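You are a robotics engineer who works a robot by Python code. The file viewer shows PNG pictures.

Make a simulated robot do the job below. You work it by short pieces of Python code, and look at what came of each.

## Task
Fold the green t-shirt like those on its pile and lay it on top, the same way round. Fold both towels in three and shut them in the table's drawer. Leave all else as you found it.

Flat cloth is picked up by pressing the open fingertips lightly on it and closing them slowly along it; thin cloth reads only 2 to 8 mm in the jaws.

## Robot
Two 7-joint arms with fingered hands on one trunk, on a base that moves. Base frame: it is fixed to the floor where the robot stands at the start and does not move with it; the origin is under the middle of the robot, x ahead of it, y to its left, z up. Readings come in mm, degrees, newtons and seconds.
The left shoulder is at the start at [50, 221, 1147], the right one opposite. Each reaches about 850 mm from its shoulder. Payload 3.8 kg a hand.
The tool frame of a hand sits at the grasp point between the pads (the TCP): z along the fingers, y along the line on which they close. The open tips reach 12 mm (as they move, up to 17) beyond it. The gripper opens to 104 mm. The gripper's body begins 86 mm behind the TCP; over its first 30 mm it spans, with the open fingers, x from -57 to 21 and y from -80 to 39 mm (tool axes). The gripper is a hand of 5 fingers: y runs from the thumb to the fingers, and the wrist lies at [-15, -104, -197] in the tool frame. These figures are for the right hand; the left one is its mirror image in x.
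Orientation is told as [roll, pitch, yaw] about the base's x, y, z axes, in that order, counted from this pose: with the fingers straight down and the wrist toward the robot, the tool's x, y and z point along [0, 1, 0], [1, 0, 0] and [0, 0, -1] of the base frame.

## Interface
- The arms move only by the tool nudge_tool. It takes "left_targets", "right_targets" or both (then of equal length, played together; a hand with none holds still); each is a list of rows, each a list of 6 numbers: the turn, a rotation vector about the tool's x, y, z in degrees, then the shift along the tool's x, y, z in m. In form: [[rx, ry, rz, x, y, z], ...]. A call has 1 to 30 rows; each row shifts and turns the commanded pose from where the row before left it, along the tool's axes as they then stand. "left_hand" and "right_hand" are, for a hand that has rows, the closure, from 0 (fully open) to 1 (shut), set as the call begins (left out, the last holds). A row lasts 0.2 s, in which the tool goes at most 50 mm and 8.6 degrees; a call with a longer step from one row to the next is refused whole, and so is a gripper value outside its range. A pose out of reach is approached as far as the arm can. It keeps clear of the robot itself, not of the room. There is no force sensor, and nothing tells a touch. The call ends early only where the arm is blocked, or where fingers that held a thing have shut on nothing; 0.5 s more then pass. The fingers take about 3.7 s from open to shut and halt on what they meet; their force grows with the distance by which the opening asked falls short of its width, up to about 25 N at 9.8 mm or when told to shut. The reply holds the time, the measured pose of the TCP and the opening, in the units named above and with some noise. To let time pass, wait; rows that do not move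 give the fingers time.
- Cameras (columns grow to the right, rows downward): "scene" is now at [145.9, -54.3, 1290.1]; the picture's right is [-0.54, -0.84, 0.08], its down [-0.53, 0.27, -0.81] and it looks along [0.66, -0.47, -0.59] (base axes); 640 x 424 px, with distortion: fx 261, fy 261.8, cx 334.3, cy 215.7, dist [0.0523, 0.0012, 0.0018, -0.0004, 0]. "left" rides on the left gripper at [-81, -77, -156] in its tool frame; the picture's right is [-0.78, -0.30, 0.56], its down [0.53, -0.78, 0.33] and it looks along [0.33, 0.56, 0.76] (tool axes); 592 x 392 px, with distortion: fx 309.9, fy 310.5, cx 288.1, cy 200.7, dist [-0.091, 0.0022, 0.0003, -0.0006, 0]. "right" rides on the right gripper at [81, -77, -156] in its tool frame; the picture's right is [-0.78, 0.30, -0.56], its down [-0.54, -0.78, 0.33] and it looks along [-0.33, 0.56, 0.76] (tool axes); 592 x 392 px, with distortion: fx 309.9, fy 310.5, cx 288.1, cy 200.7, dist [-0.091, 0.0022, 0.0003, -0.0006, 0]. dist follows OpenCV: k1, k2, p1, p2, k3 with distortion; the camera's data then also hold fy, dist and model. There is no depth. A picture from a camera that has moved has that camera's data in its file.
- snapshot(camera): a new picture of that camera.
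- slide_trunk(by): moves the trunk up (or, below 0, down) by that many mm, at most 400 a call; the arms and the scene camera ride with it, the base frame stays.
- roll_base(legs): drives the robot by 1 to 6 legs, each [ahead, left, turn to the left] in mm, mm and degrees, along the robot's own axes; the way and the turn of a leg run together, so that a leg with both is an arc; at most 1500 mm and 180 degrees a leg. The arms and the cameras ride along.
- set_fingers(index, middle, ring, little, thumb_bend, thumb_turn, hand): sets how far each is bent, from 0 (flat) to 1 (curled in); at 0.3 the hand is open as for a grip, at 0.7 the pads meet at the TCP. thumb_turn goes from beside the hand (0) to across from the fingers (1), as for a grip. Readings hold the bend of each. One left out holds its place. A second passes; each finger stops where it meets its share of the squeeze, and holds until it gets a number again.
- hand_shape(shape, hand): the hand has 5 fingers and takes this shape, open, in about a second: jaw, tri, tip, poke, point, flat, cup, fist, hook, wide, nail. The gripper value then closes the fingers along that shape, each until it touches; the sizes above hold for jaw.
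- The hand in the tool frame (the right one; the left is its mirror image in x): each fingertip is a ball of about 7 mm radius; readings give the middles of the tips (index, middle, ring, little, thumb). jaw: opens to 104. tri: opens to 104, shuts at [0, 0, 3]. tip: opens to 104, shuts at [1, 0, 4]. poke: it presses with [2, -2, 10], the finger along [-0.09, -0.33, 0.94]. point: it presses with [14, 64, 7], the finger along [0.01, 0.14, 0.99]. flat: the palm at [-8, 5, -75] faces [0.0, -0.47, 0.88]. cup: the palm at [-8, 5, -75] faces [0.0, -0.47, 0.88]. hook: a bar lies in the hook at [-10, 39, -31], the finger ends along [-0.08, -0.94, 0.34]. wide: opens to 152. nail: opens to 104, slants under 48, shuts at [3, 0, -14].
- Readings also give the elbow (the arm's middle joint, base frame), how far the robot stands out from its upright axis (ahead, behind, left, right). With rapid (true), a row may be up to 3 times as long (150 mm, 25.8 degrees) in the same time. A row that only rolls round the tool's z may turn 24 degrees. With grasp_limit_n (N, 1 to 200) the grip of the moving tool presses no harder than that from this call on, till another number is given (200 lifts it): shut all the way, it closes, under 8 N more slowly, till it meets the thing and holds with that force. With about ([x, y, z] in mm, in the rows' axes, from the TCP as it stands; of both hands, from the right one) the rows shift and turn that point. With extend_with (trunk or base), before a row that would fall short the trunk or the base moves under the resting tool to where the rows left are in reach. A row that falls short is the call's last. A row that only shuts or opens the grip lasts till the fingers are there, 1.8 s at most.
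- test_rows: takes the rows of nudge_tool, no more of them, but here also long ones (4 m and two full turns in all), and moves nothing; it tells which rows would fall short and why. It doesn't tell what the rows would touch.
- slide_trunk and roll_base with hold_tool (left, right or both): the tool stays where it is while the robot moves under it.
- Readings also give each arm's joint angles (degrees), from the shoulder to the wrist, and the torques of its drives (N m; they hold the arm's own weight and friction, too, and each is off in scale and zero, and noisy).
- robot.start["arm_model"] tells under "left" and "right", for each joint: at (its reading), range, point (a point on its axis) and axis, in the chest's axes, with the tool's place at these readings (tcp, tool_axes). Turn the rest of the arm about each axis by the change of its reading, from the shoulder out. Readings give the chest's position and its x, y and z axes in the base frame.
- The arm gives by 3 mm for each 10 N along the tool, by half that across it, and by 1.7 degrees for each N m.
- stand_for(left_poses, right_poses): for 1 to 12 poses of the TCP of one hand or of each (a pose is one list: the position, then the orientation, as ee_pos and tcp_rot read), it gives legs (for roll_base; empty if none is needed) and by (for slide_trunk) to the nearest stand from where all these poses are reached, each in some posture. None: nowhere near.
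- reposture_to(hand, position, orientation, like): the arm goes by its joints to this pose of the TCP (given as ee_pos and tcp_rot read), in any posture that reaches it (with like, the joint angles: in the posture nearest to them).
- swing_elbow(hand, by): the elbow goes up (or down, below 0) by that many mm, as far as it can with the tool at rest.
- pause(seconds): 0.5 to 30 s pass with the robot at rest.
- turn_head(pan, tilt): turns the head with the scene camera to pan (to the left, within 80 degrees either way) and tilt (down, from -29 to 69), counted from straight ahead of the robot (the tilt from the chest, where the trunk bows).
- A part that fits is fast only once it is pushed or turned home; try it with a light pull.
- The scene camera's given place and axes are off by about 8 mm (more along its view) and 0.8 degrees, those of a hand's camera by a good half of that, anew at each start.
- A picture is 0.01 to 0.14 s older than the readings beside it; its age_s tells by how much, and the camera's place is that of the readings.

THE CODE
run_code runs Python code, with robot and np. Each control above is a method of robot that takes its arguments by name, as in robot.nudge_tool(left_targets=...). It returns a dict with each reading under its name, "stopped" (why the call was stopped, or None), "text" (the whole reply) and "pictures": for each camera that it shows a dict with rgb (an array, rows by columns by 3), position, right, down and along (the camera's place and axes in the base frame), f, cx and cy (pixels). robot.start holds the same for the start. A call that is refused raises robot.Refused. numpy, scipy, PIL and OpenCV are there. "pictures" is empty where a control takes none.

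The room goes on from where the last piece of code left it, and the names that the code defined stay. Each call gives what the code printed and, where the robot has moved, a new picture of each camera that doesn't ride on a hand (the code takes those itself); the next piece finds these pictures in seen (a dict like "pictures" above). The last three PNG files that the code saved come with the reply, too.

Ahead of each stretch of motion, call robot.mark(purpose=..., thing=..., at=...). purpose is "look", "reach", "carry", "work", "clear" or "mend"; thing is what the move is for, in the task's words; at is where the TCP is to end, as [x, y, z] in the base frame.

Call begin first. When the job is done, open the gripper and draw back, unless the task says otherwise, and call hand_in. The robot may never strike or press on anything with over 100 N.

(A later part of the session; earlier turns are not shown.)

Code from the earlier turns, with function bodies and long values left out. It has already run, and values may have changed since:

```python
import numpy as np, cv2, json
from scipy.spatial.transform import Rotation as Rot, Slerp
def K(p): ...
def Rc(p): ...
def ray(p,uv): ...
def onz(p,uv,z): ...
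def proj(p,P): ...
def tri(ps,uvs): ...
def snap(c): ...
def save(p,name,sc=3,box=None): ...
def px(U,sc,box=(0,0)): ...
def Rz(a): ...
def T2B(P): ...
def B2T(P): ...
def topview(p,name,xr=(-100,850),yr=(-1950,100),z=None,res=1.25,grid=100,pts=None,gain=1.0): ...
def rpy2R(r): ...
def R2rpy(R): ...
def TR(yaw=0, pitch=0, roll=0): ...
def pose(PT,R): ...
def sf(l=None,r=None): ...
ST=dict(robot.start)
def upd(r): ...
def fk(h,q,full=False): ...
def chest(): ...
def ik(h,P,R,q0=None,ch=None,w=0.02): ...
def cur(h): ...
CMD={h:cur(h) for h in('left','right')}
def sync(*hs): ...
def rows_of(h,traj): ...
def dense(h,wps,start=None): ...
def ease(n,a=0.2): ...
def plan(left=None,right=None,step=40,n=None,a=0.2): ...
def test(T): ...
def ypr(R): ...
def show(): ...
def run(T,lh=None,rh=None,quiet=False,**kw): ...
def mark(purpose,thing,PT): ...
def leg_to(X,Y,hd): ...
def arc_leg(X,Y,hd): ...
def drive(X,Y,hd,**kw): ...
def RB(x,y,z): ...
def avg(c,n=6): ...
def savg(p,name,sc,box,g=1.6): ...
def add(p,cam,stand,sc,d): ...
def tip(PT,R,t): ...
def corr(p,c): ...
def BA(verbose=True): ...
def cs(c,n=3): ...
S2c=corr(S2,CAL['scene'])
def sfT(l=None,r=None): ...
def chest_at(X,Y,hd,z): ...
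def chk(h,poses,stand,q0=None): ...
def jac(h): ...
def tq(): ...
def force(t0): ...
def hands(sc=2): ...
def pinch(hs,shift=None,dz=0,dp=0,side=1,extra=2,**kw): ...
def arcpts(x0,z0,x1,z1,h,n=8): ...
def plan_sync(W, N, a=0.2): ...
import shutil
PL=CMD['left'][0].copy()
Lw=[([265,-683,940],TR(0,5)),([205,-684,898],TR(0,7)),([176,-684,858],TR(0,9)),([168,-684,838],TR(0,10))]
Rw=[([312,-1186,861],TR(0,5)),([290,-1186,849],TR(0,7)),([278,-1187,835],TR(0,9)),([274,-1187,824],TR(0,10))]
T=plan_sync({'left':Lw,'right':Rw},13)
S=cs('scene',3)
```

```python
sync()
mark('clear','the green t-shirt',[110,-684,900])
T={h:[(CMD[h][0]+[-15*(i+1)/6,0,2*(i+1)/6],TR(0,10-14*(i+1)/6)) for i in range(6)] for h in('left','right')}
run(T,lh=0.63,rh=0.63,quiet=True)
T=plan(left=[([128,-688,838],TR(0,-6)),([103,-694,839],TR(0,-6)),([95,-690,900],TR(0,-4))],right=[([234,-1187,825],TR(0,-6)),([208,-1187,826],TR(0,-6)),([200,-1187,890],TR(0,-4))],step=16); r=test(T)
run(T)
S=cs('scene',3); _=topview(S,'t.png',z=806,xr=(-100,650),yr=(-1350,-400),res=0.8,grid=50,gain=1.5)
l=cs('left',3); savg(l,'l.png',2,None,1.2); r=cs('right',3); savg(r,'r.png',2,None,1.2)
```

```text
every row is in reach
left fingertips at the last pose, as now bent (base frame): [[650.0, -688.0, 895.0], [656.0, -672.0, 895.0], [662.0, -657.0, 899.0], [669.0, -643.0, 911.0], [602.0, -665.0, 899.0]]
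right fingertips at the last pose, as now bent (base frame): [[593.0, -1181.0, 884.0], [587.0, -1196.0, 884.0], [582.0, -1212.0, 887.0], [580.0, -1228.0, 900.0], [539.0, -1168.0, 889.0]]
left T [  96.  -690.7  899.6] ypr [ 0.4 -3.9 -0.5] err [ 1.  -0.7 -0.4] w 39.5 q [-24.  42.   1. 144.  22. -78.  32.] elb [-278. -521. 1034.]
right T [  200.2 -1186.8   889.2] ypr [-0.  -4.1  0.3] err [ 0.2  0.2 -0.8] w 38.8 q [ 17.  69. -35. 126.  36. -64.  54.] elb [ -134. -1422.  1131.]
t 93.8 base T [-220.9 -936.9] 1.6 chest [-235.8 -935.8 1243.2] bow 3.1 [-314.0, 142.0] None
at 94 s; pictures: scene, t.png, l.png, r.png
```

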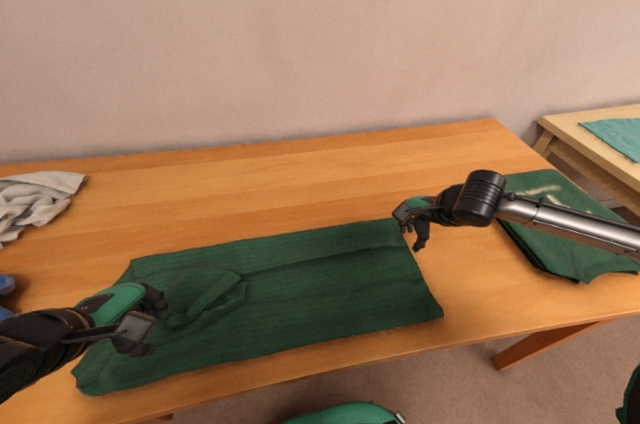

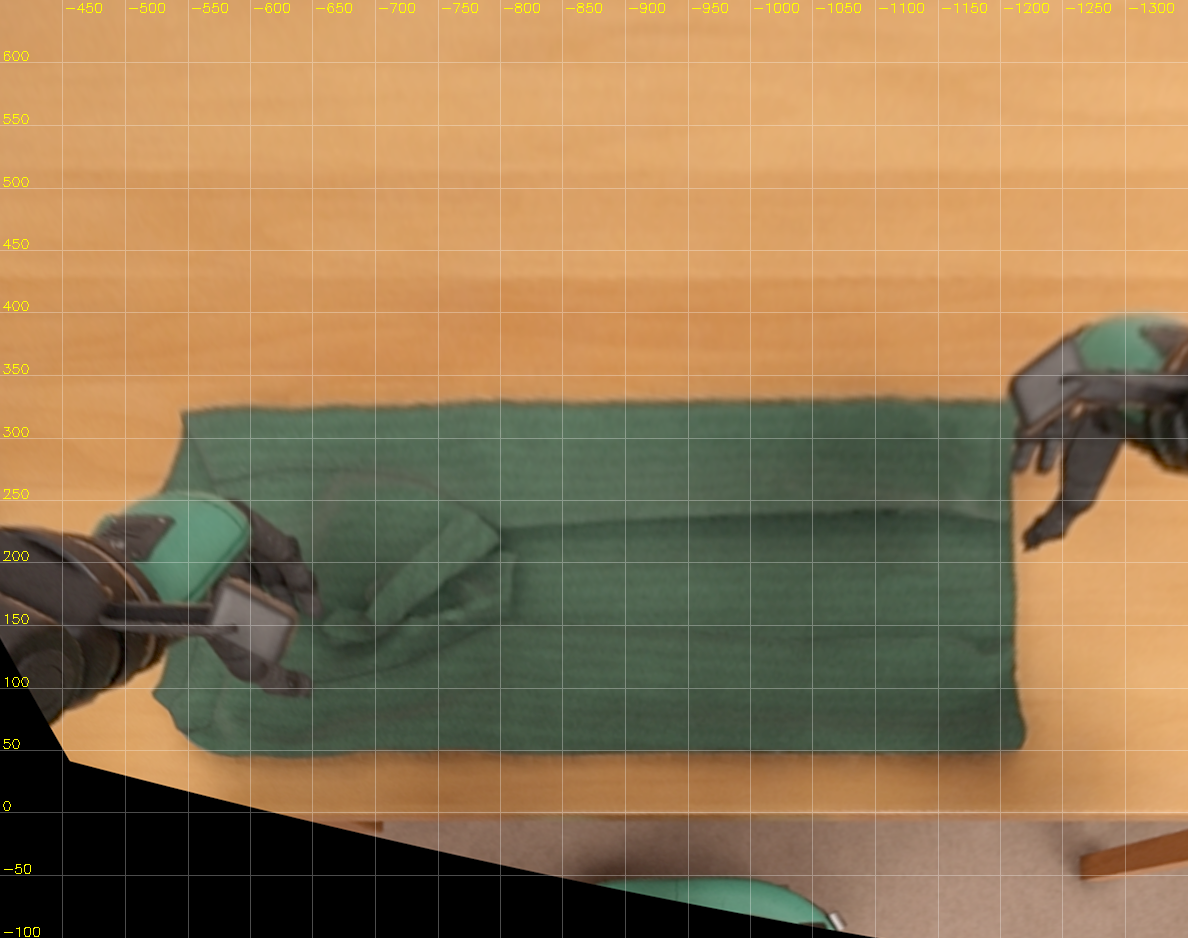

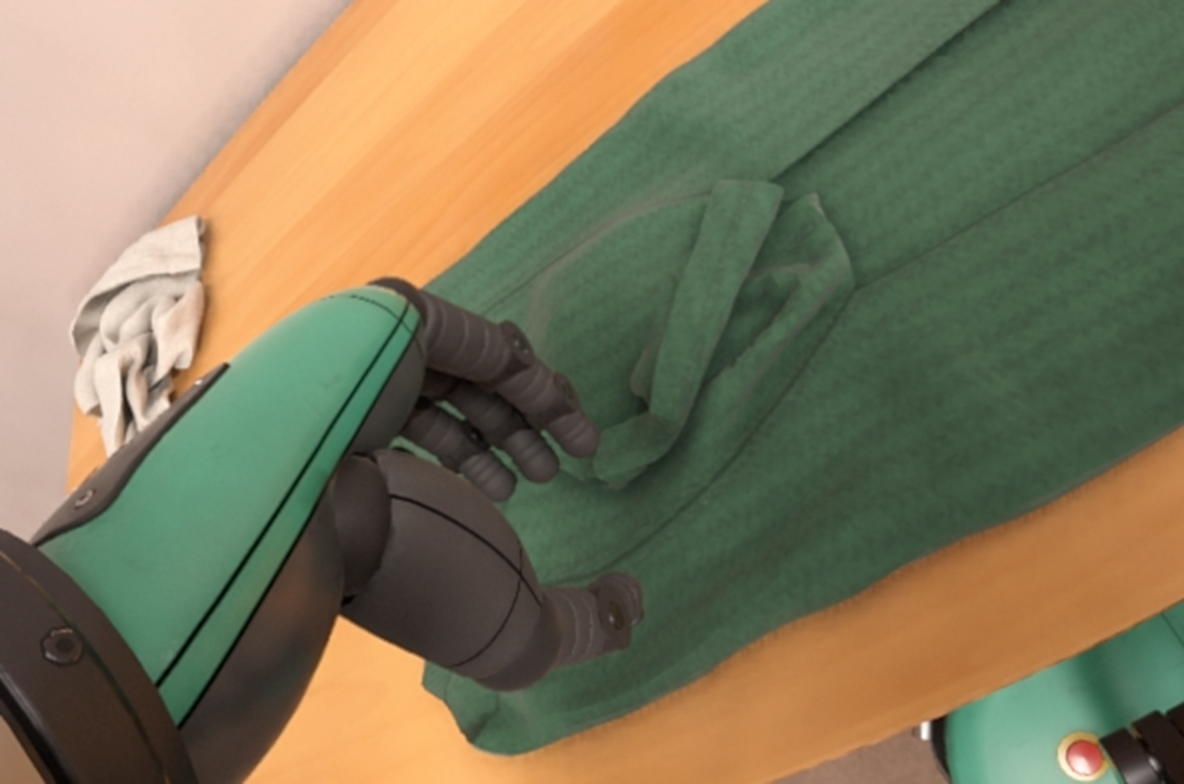

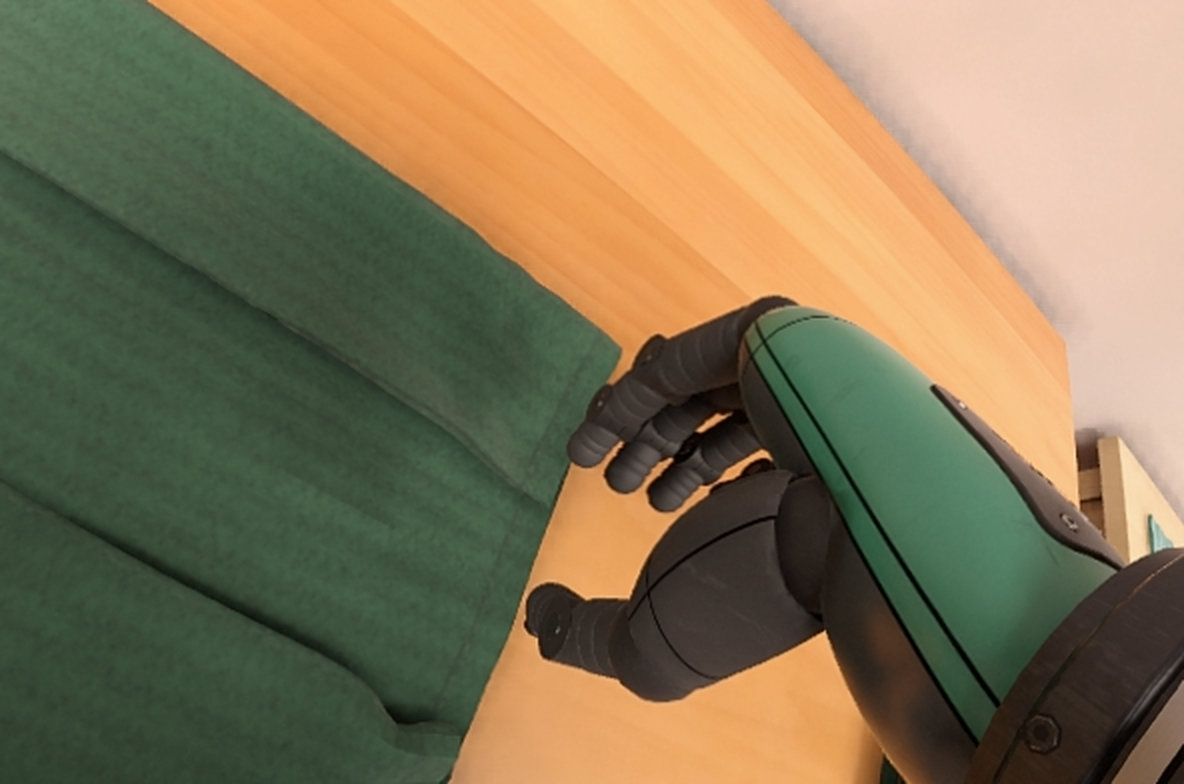

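```python
print('leg',B2T(onz(S2c,px([[1348,1062],[1330,1040],[1500,980]],3),0)))
def chkpath(h,poses,stand,q0,n=4,verbose=True):
    ch=chest_at(*stand); q=np.array(q0,float); prev=None
    for P,R in poses:
        P=np.array(P,float)
        for t in (np.linspace(0,1,n+1)[1:] if prev is not None else [1]):
            if prev is None: p,r=P,R
            else: p=prev[0]+(P-prev[0])*t; r=Slerp([0,1],Rot.from_matrix(np.array([prev[1],R])))(t).as_matrix()
            q,ep,er=ik(h,T2B(p),r,q,ch,w=0.05)
        prev=(P,R); pts=fk(h,q,True)[2]
        print(h,P,ypr(R).round(0),'q',q.round(0),'e %.1f %.1f'%(ep,er),'elb',B2T(ch[0]+ch[1]@pts[3]).round(0))
    return q
st=(-225,-1470,45,1242)
chkpath('left',[([88,-1186,816],TR(65)),([88,-1150,950],TR(65)),([88,-1080,1020],TR(65))],st,[61,3,-60,90,20,-87,60])
chkpath('right',[([296,-1182,816],TR(105)),([296,-1150,950],TR(105)),([296,-1080,1020],TR(105))],st,[30,40,-35,90,30,-60,0])
st=(-225,-990,45,1242)
chkpath('left',[([88,-700,1000],TR(65)),([88,-608,840],TR(65))],st,[61,3,-60,90,20,-87,60])
chkpath('right',[([296,-700,1000],TR(105)),([296,-608,840],TR(105))],st,[30,40,-35,90,30,-60,0])
sync()
T=plan(left=[(RB(420,-20,905),TR(21.6))],right=[(RB(570,-165,905),TR(61.6))],step=40); r=test(T)
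```

```text
leg [[   30.1 -1734.3     0. ]
 [   67.1 -1721.5     0. ]
 [  108.2 -2071.      0. ]]
left [   88. -1186.   816.] [65. -0.  0.] q [ 38.  14. -72.  98.   0. -95.  89.] e 0.0 0.0 elb [ -271. -1141.  1007.]
left [   88. -1150.   950.] [65. -0.  0.] q [  47.   16.  -62.  109.   10. -110.   79.] e 0.0 0.0 elb [ -253. -1107.  1043.]
left [   88. -1080.  1020.] [65. -0.  0.] q [  54.   20.  -53.  108.   18. -111.   71.] e 0.0 0.0 elb [ -253. -1077.  1076.]
right [  296. -1182.   816.] [105.  -0.   0.] q [ 40.  24. -30.  65.  64. -66. -52.] e 0.1 0.0 elb [  153. -1551.  1035.]
right [  296. -1150.   950.] [105.  -0.   0.] q [ 51.  24. -30.  72.  63. -78. -40.] e 0.0 0.0 elb [  179. -1526.  1074.]
right [  296. -1080.  1020.] [105.  -0.   0.] q [ 67.  13. -32.  54.  61. -80. -40.] e 0.0 0.0 elb [  177. -1452.  1135.]
left [  88. -700. 1000.] [65. -0.  0.] q [  70.   18.  -77.  112.   34. -112.   98.] e 0.1 0.0 elb [-219. -582. 1133.]
left [  88. -608.  840.] [65. -0.  0.] q [ 61.  26. -86.  97.  23. -85.  95.] e 0.0 0.0 elb [-271. -577. 1094.]
right [ 296. -700. 1000.] [105.  -0.   0.] q [ 51.  29. -28.  81.  66. -84. -36.] e 0.0 0.0 elb [  192. -1070.  1084.]
right [ 296. -608.  840.] [105.  -0.   0.] q [ 58.   9. -34.  36.  62. -62. -57.] e 0.1 0.0 elb [ 147. -969. 1091.]
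every row is in reach
left fingertips at the last pose, as now bent (base frame): [[668.0, -953.0, 901.0], [668.0, -936.0, 901.0], [667.0, -920.0, 905.0], [668.0, -904.0, 919.0], [614.0, -949.0, 902.0]]
right fingertips at the last pose, as now bent (base frame): [[759.0, -1110.0, 902.0], [770.0, -1123.0, 902.0], [781.0, -1135.0, 905.0], [794.0, -1145.0, 918.0], [723.0, -1151.0, 903.0]]
at 94 s; pictures: scene
```

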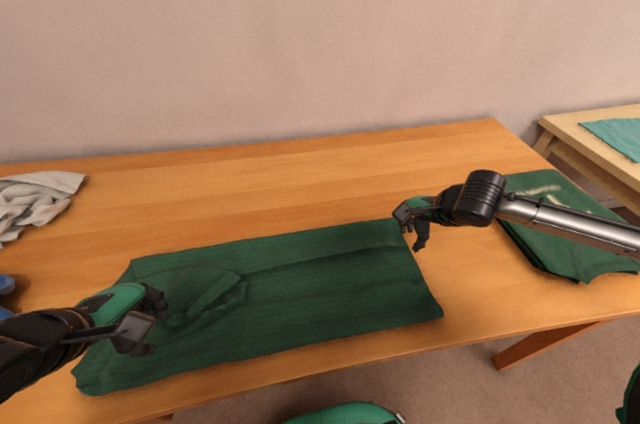

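```python
mark('reach','the green t-shirt',[296,-1182,816])
run(T,lh=0.62,rh=0.62)
drive(-225,-1452,45)
upd(robot.turn_head(pan=0,tilt=48))
S=cs('scene',3); _=topview(S,'t.png',z=806,xr=(-100,650),yr=(-1450,-400),res=0.8,grid=50,gain=1.5)
```

```text
left T [ 196.3 -946.3  905.6] ypr [21.3  0.1 -0. ] err [-3.2 -0.9  0.6] w 39.9 q [  19.   -2.  -47.  108.  -24. -104.   59.] elb [-100. -741.  967.]
right T [  353.3 -1086.5   906.1] ypr [61.6 -0.  -0.3] err [-0.1 -0.3  1.1] w 39.5 q [ 51.  36. -45.  76.  76. -66. -40.] elb [   11. -1307.  1089.]
t 96.1 base T [-220.9 -936.9] 1.6 chest [-235.4 -936.  1242.7] bow 3.2 [-314.0, 142.0] None
left T [   82.1 -1172.8   904.7] ypr [64.   0.1 -0.1] err [0. 0. 0.] w 39.9 q [  19.   -2.  -47.  108.  -24. -103.   59.] elb [ -275. -1224.   966.]
right T [  292.8 -1169.4   906. ] ypr [104.2  -0.1  -0.3] err [0. 0. 0.] w 39.5 q [ 51.  36. -45.  76.  76. -66. -39.] elb [  191. -1565.  1089.]
t 100.2 base T [ -235.3 -1449. ] 44.0 chest [ -242.1 -1458.8  1242.5] bow 3.2 [-314.0, 143.0] None
at 101 s; pictures: scene, t.png
```

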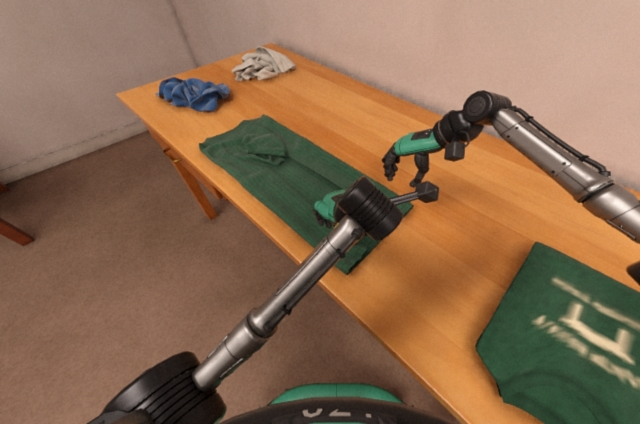

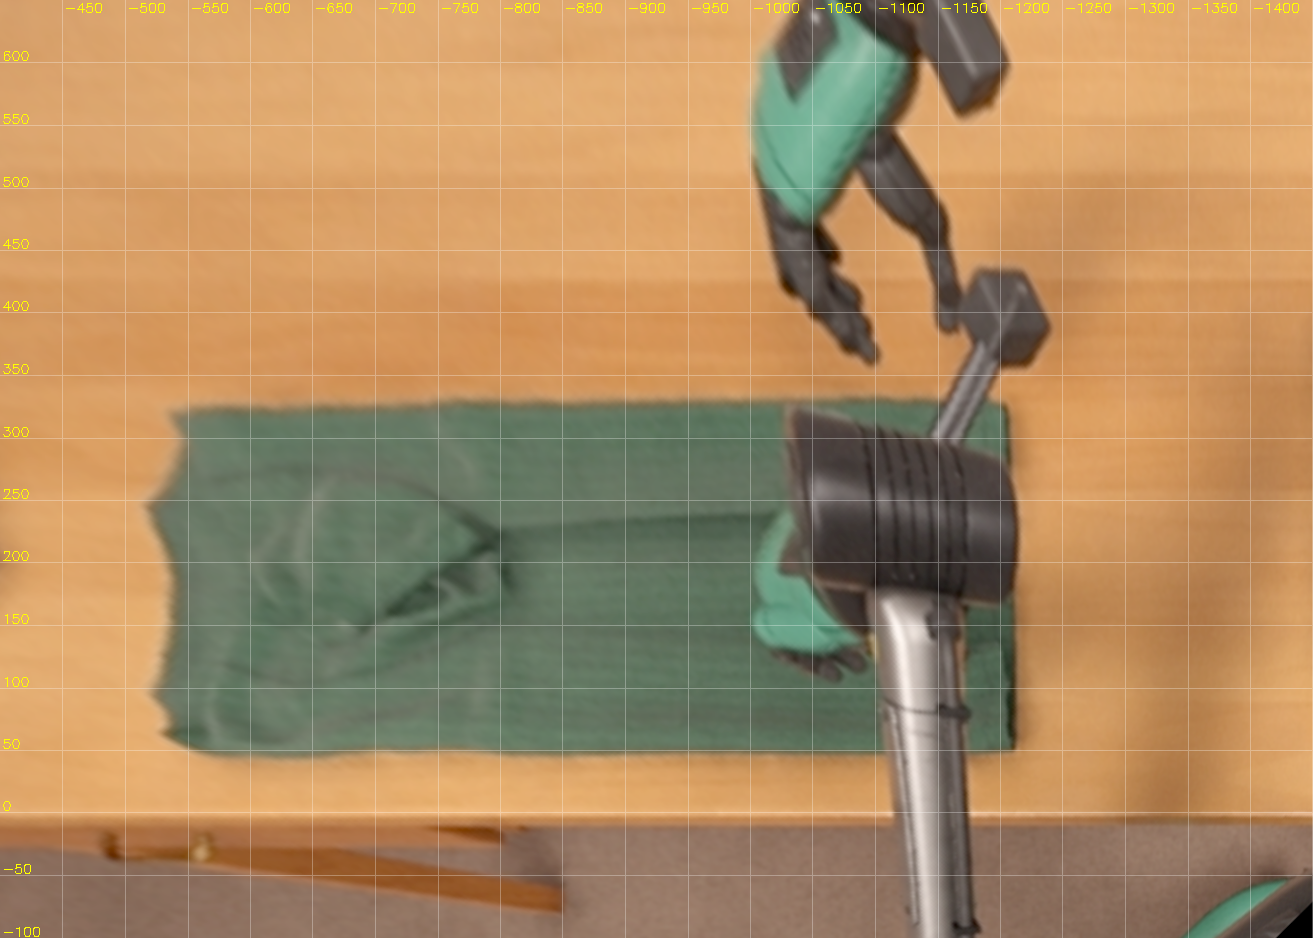

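```python
l=cs('left',3); r=cs('right',3)
_=topview(l,'l.png',z=808,xr=(20,240),yr=(-1280,-1030),res=0.3,grid=20,gain=1.3)
_=topview(r,'r.png',z=808,xr=(150,370),yr=(-1280,-1030),res=0.3,grid=20,gain=1.3)
T=plan_sync({'left':[([88,-1182,816],TR(65)),([88,-1150,930],TR(65,10)),([88,-1060,1020],TR(65,15))],'right':[([296,-1180,816],TR(105)),([296,-1150,930],TR(105,10)),([296,-1060,1020],TR(105,15))]},20); _=test(T)
```

```text
every row is in reach
left fingertips at the last pose, as now bent (base frame): [[524.0, -1006.0, 1024.0], [512.0, -994.0, 1024.0], [500.0, -984.0, 1028.0], [487.0, -974.0, 1041.0], [484.0, -1040.0, 1011.0]]
right fingertips at the last pose, as now bent (base frame): [[694.0, -1062.0, 1024.0], [711.0, -1063.0, 1024.0], [726.0, -1065.0, 1026.0], [742.0, -1067.0, 1040.0], [696.0, -1116.0, 1010.0]]
at 101 s; pictures: scene, l.png, r.png
```

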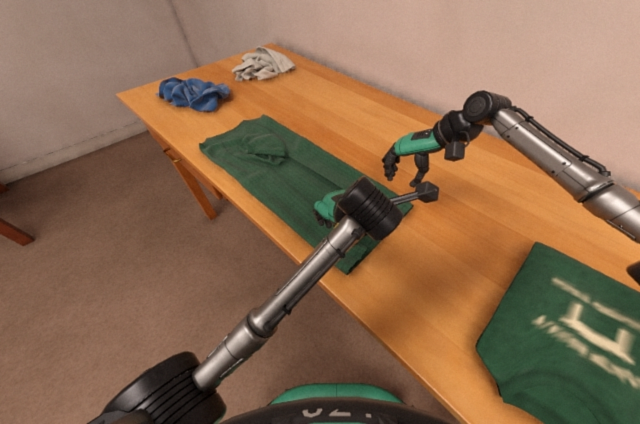

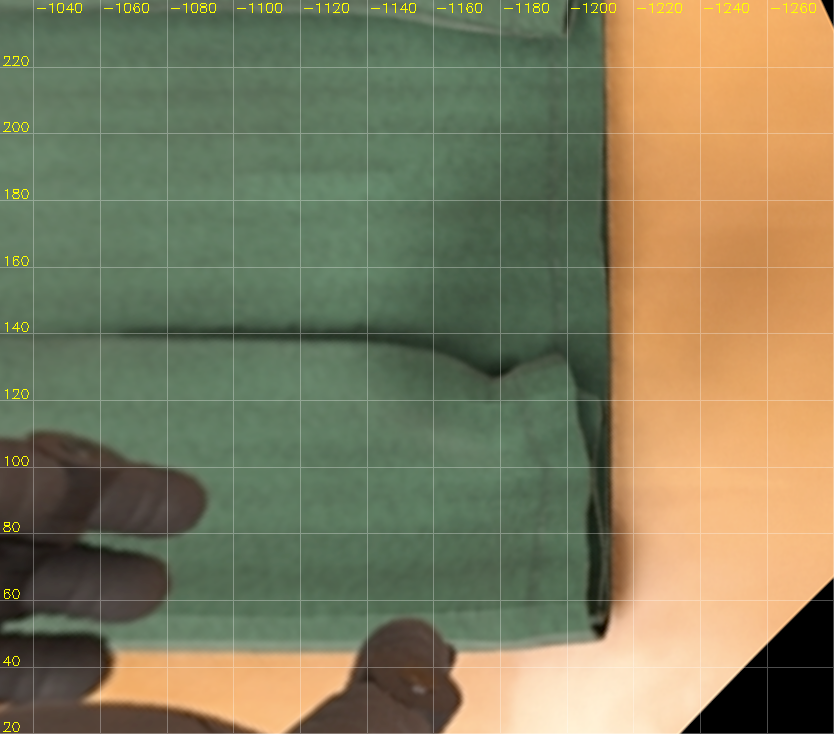

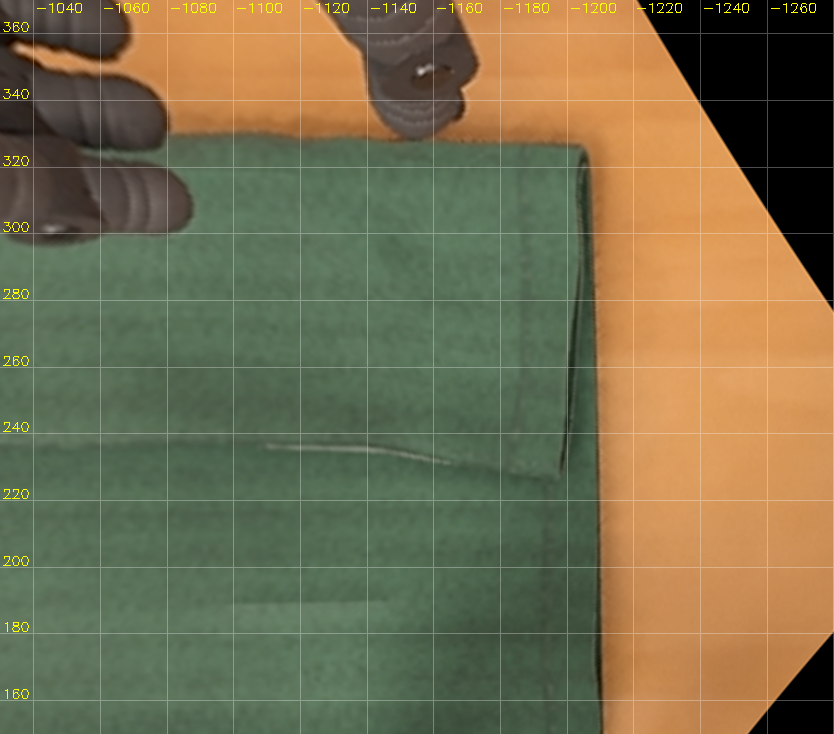

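```python
sync()
T=plan(left=[([78,-1184,850],TR(70,1.5)),([78,-1184,814.5],TR(70,1.5))],right=[([303,-1177,850],TR(105,1.5)),([303,-1177,814.5],TR(105,1.5))],step=18,a=0.4); run(T)
_=hands()
```

```text
left T [   77.4 -1184.3   815.7] ypr [69.8  1.4  0. ] err [-0.6 -0.3  1.2] w 40.3 q [ 14.  -1. -50.  97. -30. -93.  71.] elb [ -296. -1244.   958.]
right T [  302.5 -1176.4   817.6] ypr [105.1   1.5  -0.1] err [-0.5  0.6  3.1] w 39.5 q [ 46.  31. -45.  62.  79. -58. -54.] elb [  171. -1553.  1063.]
t 103.1 base T [ -235.2 -1449.2] 44.0 chest [ -243.  -1460.4  1242.5] bow 3.1 [-314.0, 143.0] None
at 103 s; pictures: scene, h.png
```

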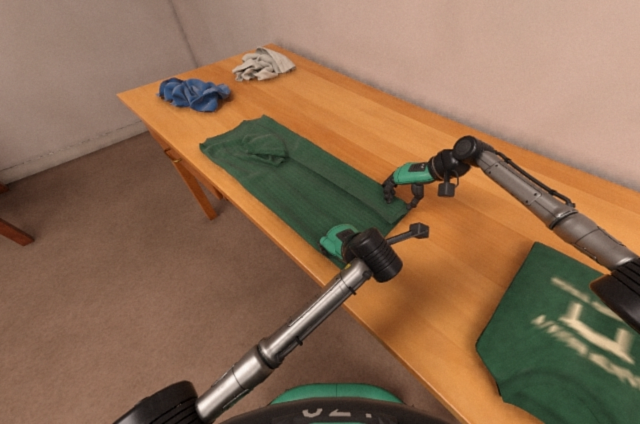

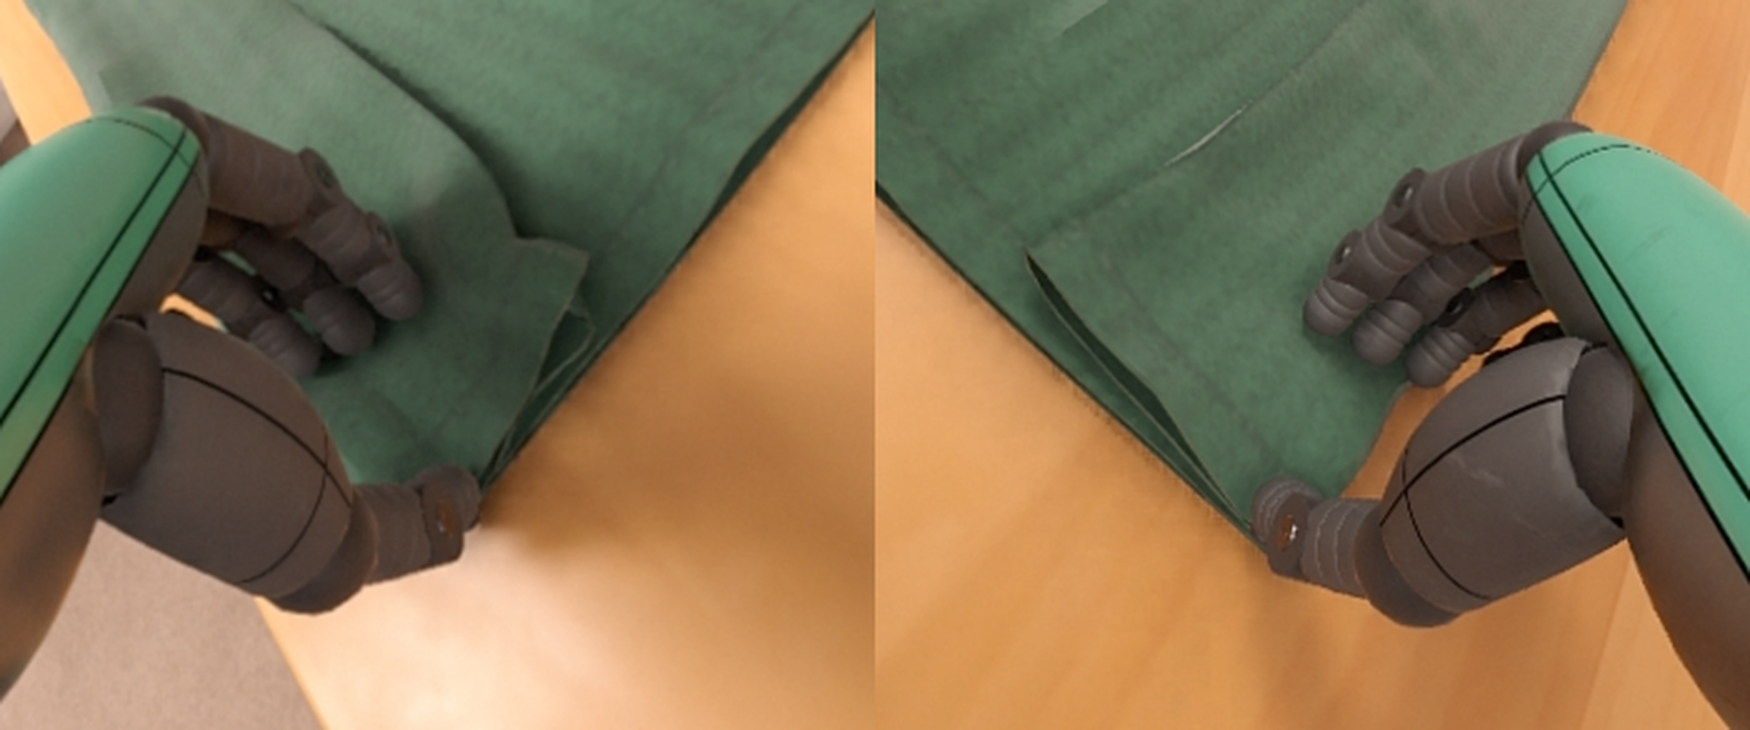

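```python
mark('work','the green t-shirt',[298,-1150,860])
CMD['left']=(CMD['left'][0],CMD['left'][1])
pinch(['left','right'],side=1,dz=-0.8,extra=3)
print(ST['left_fingertips'],ST['right_fingertips'])
_=hands(); shutil.copy('h.png','h0.png')
PL,PR=CMD['left'][0].copy(),CMD['right'][0].copy()
T=plan(left=[PL+[0,1,16],PL+[-1,10,56]],right=[PR+[0,1,16],PR+[1,10,56]],step=14); run(T)
_=hands()
S=cs('scene',3); savg(S,'a.png',5,(280,140,480,300),1.5)
```

```text
left T [   83.7 -1167.1   816.3] ypr [69.8  1.4  0. ] err [-0.4  0.3  2.6] w 0.0 q [ 15.  -1. -48.  95. -29. -92.  70.] elb [ -291. -1238.   959.]
right T [  298.6 -1159.7   817.2] ypr [105.1   1.5  -0.1] err [0.1 0.6 3.5] w 0.0 q [ 48.  28. -45.  60.  78. -58. -54.] elb [  169. -1536.  1064.]
t 105.7 base T [ -235.3 -1449.1] 44.0 chest [ -243.  -1460.3  1242.4] bow 3.1 [-314.0, 143.0] None
[[-7.6, 4.3, 4.4], [8.7, 3.3, 4.5], [26.8, 0.0, -0.6], [43.4, 1.4, -11.9], [-2.4, -12.3, 4.4]] [[5.6, 1.5, 4.2], [-11.0, 1.5, 3.9], [-27.8, -0.6, -0.8], [-43.7, 2.3, -11.5], [-0.1, -13.3, 2.7]]
left T [   82.6 -1157.1   869.4] ypr [69.8  1.3  0.1] err [-0.5  0.3 -0.3] w 0.0 q [ 18.  -1. -47. 102. -27. -99.  65.] elb [ -282. -1228.   964.]
right T [  299.1 -1149.9   869.7] ypr [105.1   1.5   0.1] err [-0.5  0.4  0. ] w 0.0 q [ 51.  30. -45.  65.  77. -63. -47.] elb [  179. -1537.  1079.]
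t 107.2 base T [ -235.2 -1449.2] 44.0 chest [ -242.2 -1459.8  1243.1] bow 3.2 [-314.0, 143.0] None
at 108 s; pictures: scene, h0.png, h.png, a.png
```

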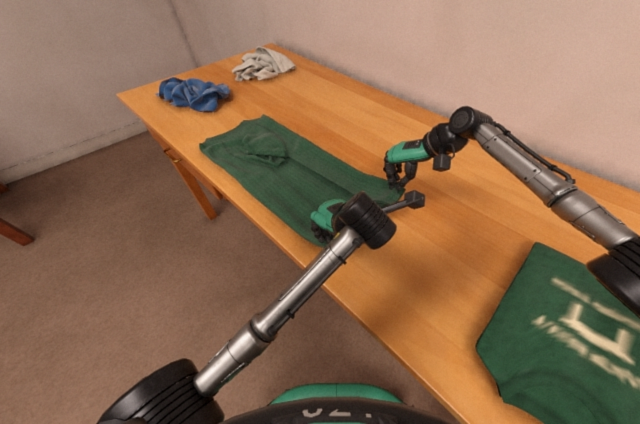

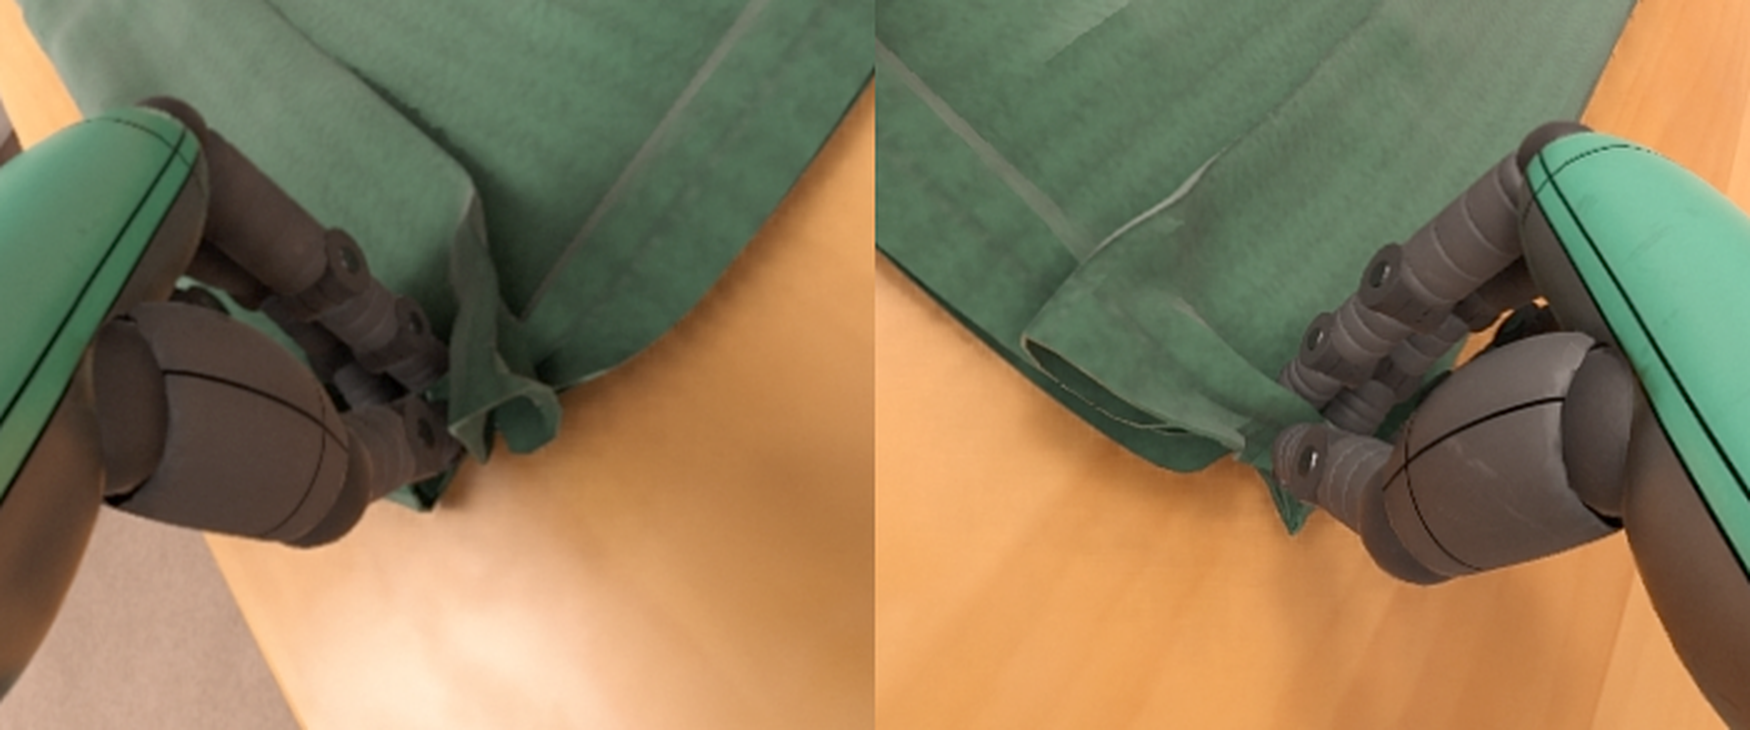

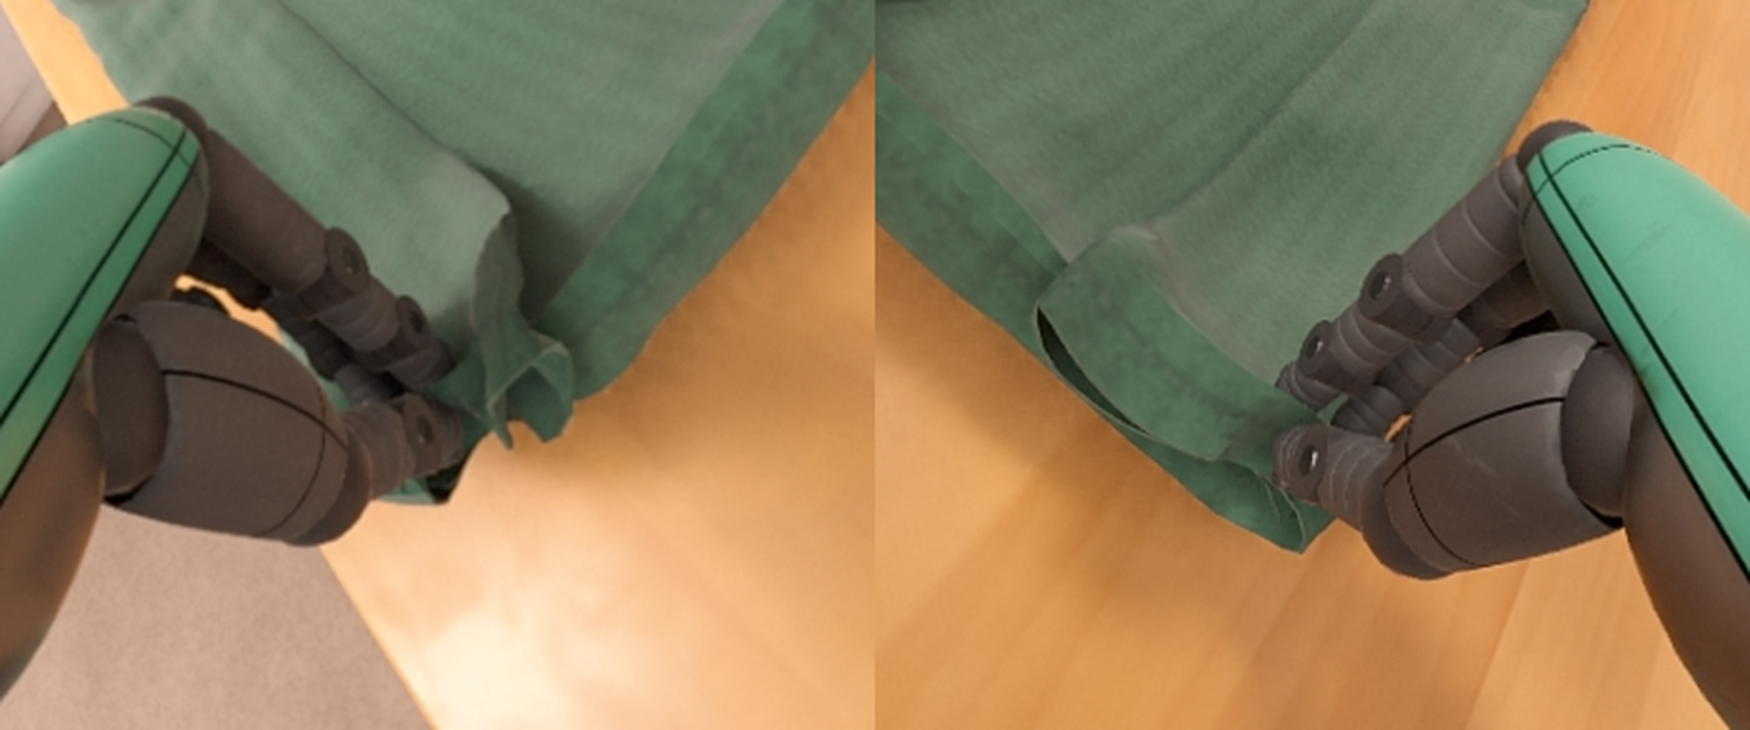

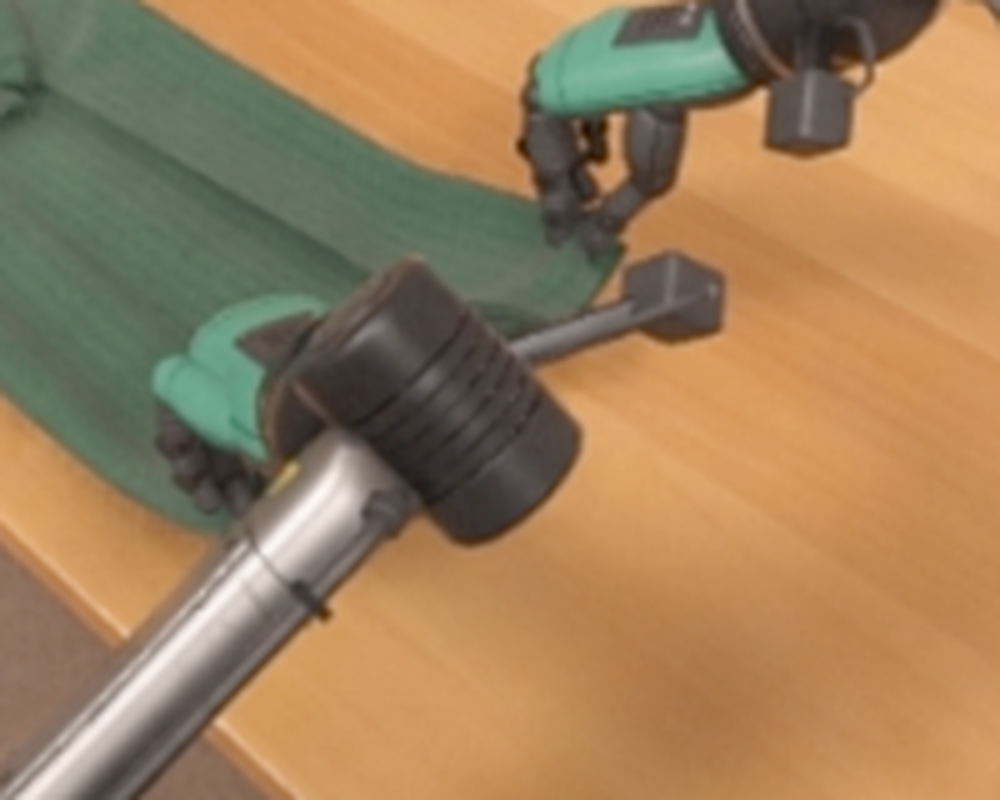

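```python
sync()
mark('work','the green t-shirt',[294,-610,845])
T=plan_sync({'left':[([81,-1138,925],TR(70,4)),([80,-1105,978],TR(70,6))],'right':[([299,-1131,925],TR(103,4)),([299,-1099,978],TR(100,6))]},7); run(T,quiet=True)
b=ST['robot x, y, heading']; bT=B2T([b[0],b[1],0])
dx,dy,_t=leg_to(bT[0]-2,bT[1]+440,44)
upd(robot.roll_base(legs=[[float(dx),float(dy),0.]])); sync(); show()
S=cs('scene',3); _=topview(S,'t.png',z=806,xr=(-100,650),yr=(-1350,-400),res=0.8,grid=50,gain=1.5)
_=hands()
```

```text
left T [  77.9 -664.1  977.6] ypr [70.2  6.2 -0.2] err [0. 0. 0.] w 0.0 q [  27.   -1.  -41.  111.  -26. -109.   55.] elb [-255. -753.  983.]
right T [ 297.3 -658.1  977.3] ypr [100.1   6.1  -0.2] err [0. 0. 0.] w 0.0 q [ 60.  28. -44.  68.  75. -65. -35.] elb [  190. -1071.  1112.]
t 113.3 base T [ -230.8 -1008.8] 44.2 chest [ -244.3 -1017.7  1242.9] bow 3.2 [-314.0, 142.0] None
at 113 s; pictures: scene, t.png, h.png
```

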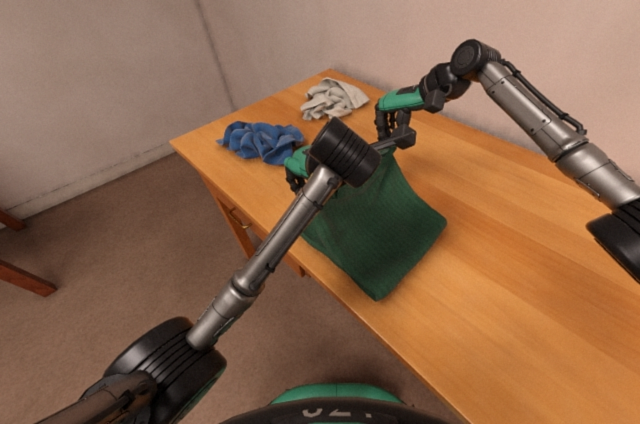

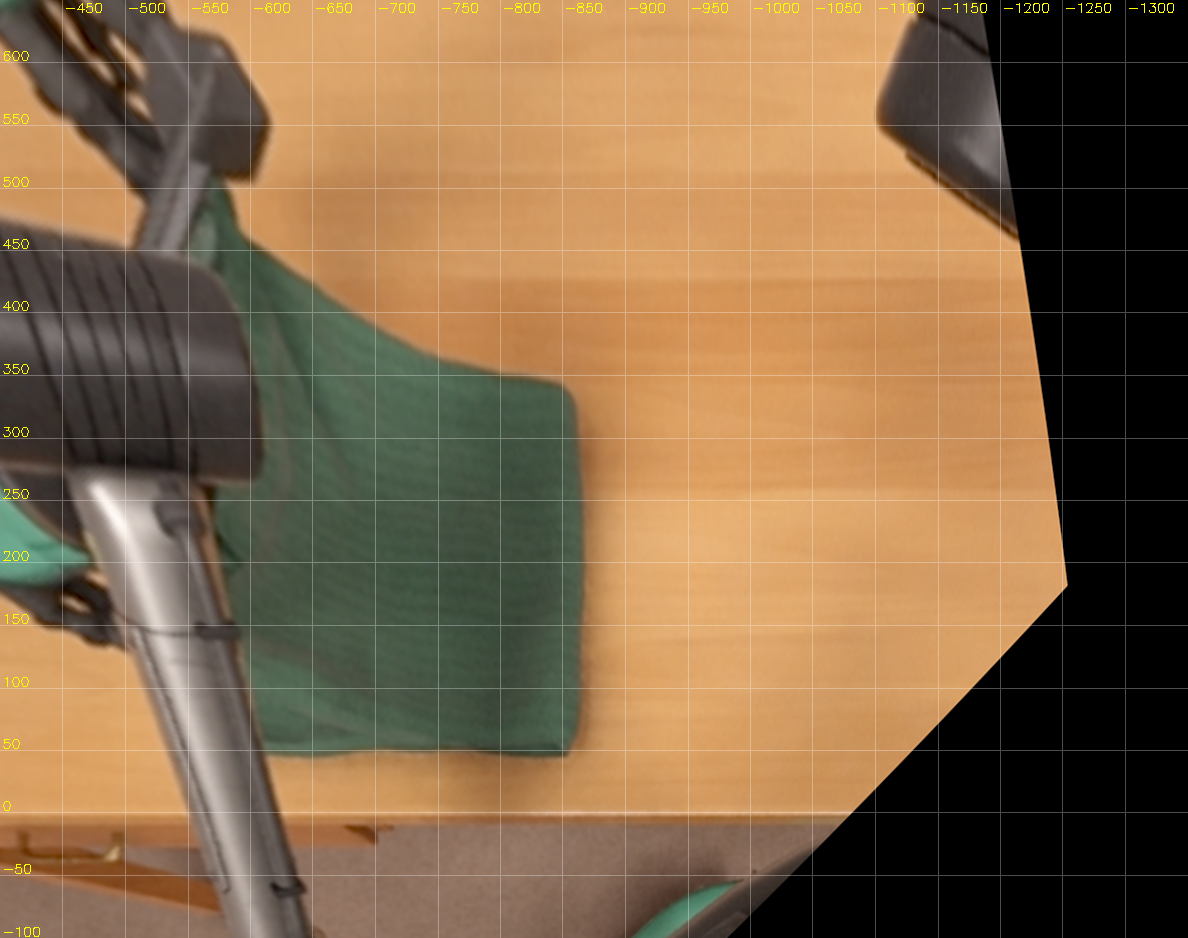

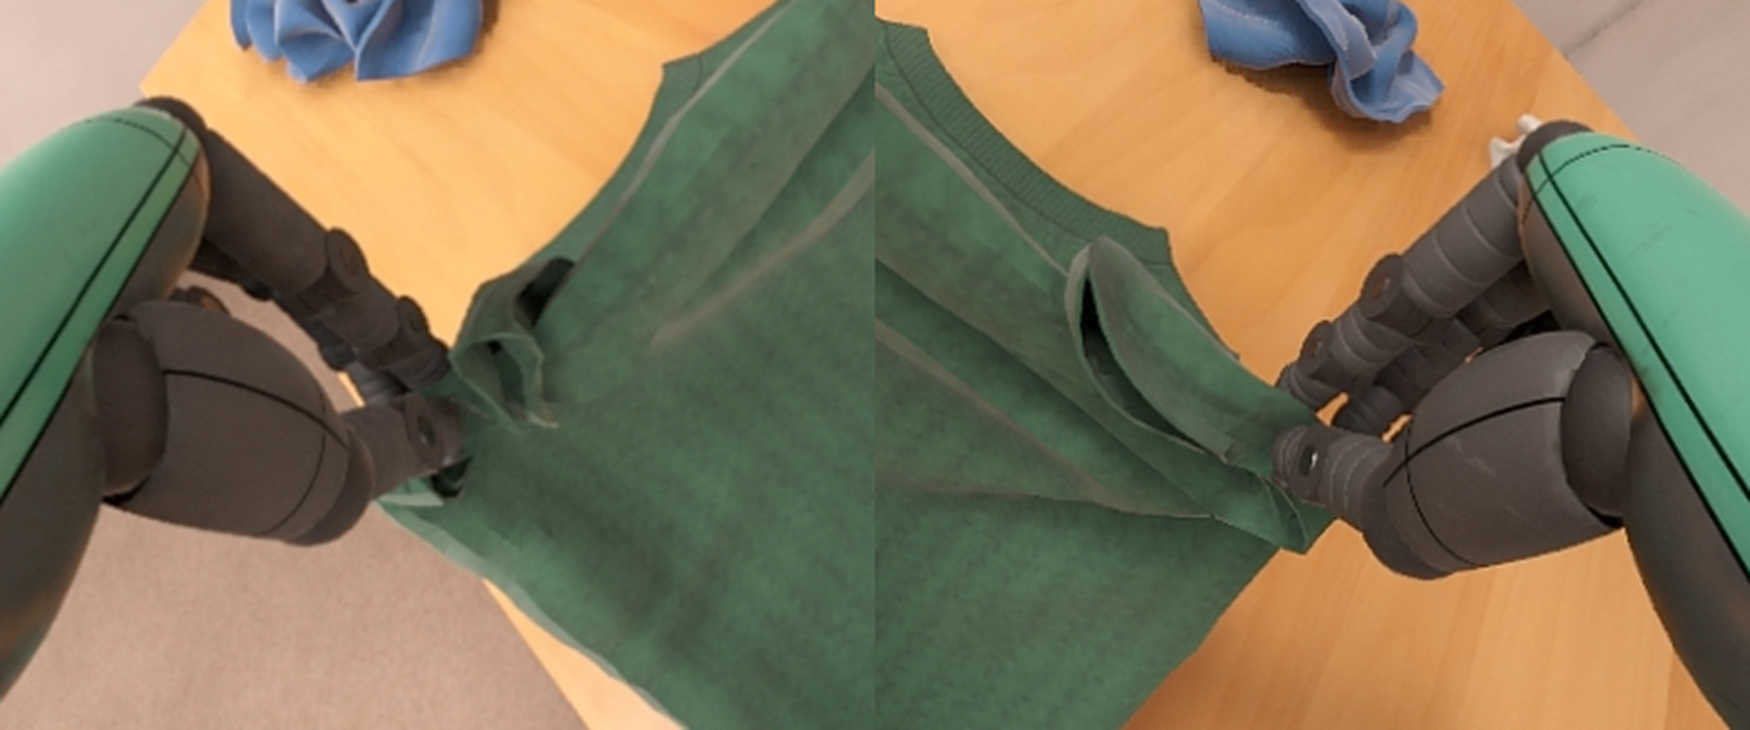

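```python
l=cs('left',2); r=cs('right',2)
def hpx(U,h): return px(np.array(U)-([875,0] if h=='right' else [0,0]),2.5,(112,100) if h=='right' else (130,100))
print(B2T(onz(l,hpx([664,64],'left'),804)),B2T(onz(r,[hpx([926,27],'right'),hpx([1166,228],'right')],804)))
T=plan_sync({'left':[([79,-640,915],TR(70,4)),([80,-622,842],TR(70,2))],'right':[([299,-634,915],TR(98,6)),([300,-616,842],TR(97,8))]},9); r=test(T)
if 'every row' in r['text']:
    run(T)
    S=cs('scene',3); _=topview(S,'t.png',z=815,xr=(-50,450),yr=(-1000,-400),res=0.6,grid=50,gain=1.5)
    _=hands()
```

```text
[[ 248.8 -516.1  804. ]] [[  99.7 -517.2  804. ]
 [ 251.3 -512.   804. ]]
every row is in reach
left fingertips at the last pose, as now bent (base frame): [[644.0, -606.0, 838.0], [634.0, -598.0, 838.0], [615.0, -588.0, 843.0], [603.0, -576.0, 855.0], [630.0, -614.0, 838.0]]
right fingertips at the last pose, as now bent (base frame): [[840.0, -667.0, 839.0], [859.0, -670.0, 838.0], [873.0, -676.0, 843.0], [888.0, -679.0, 855.0], [843.0, -682.0, 838.0]]
left T [  79.9 -621.9  842.5] ypr [70.2  2.3 -0.2] err [-0.1  0.1  0.5] w 0.0 q [ 26.  11. -46.  96. -13. -91.  69.] elb [-298. -714.  983.]
right T [ 299.7 -615.9  842.7] ypr [97.1  7.9 -0.3] err [-0.3  0.1  0.7] w 0.0 q [ 57.  13. -44.  39.  76. -50. -54.] elb [  146. -1009.  1090.]
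t 115.5 base T [ -230.8 -1008.8] 44.2 chest [ -244.9 -1018.4  1243.2] bow 3.1 [-314.0, 142.0] None
at 116 s; pictures: scene, t.png, h.png
```

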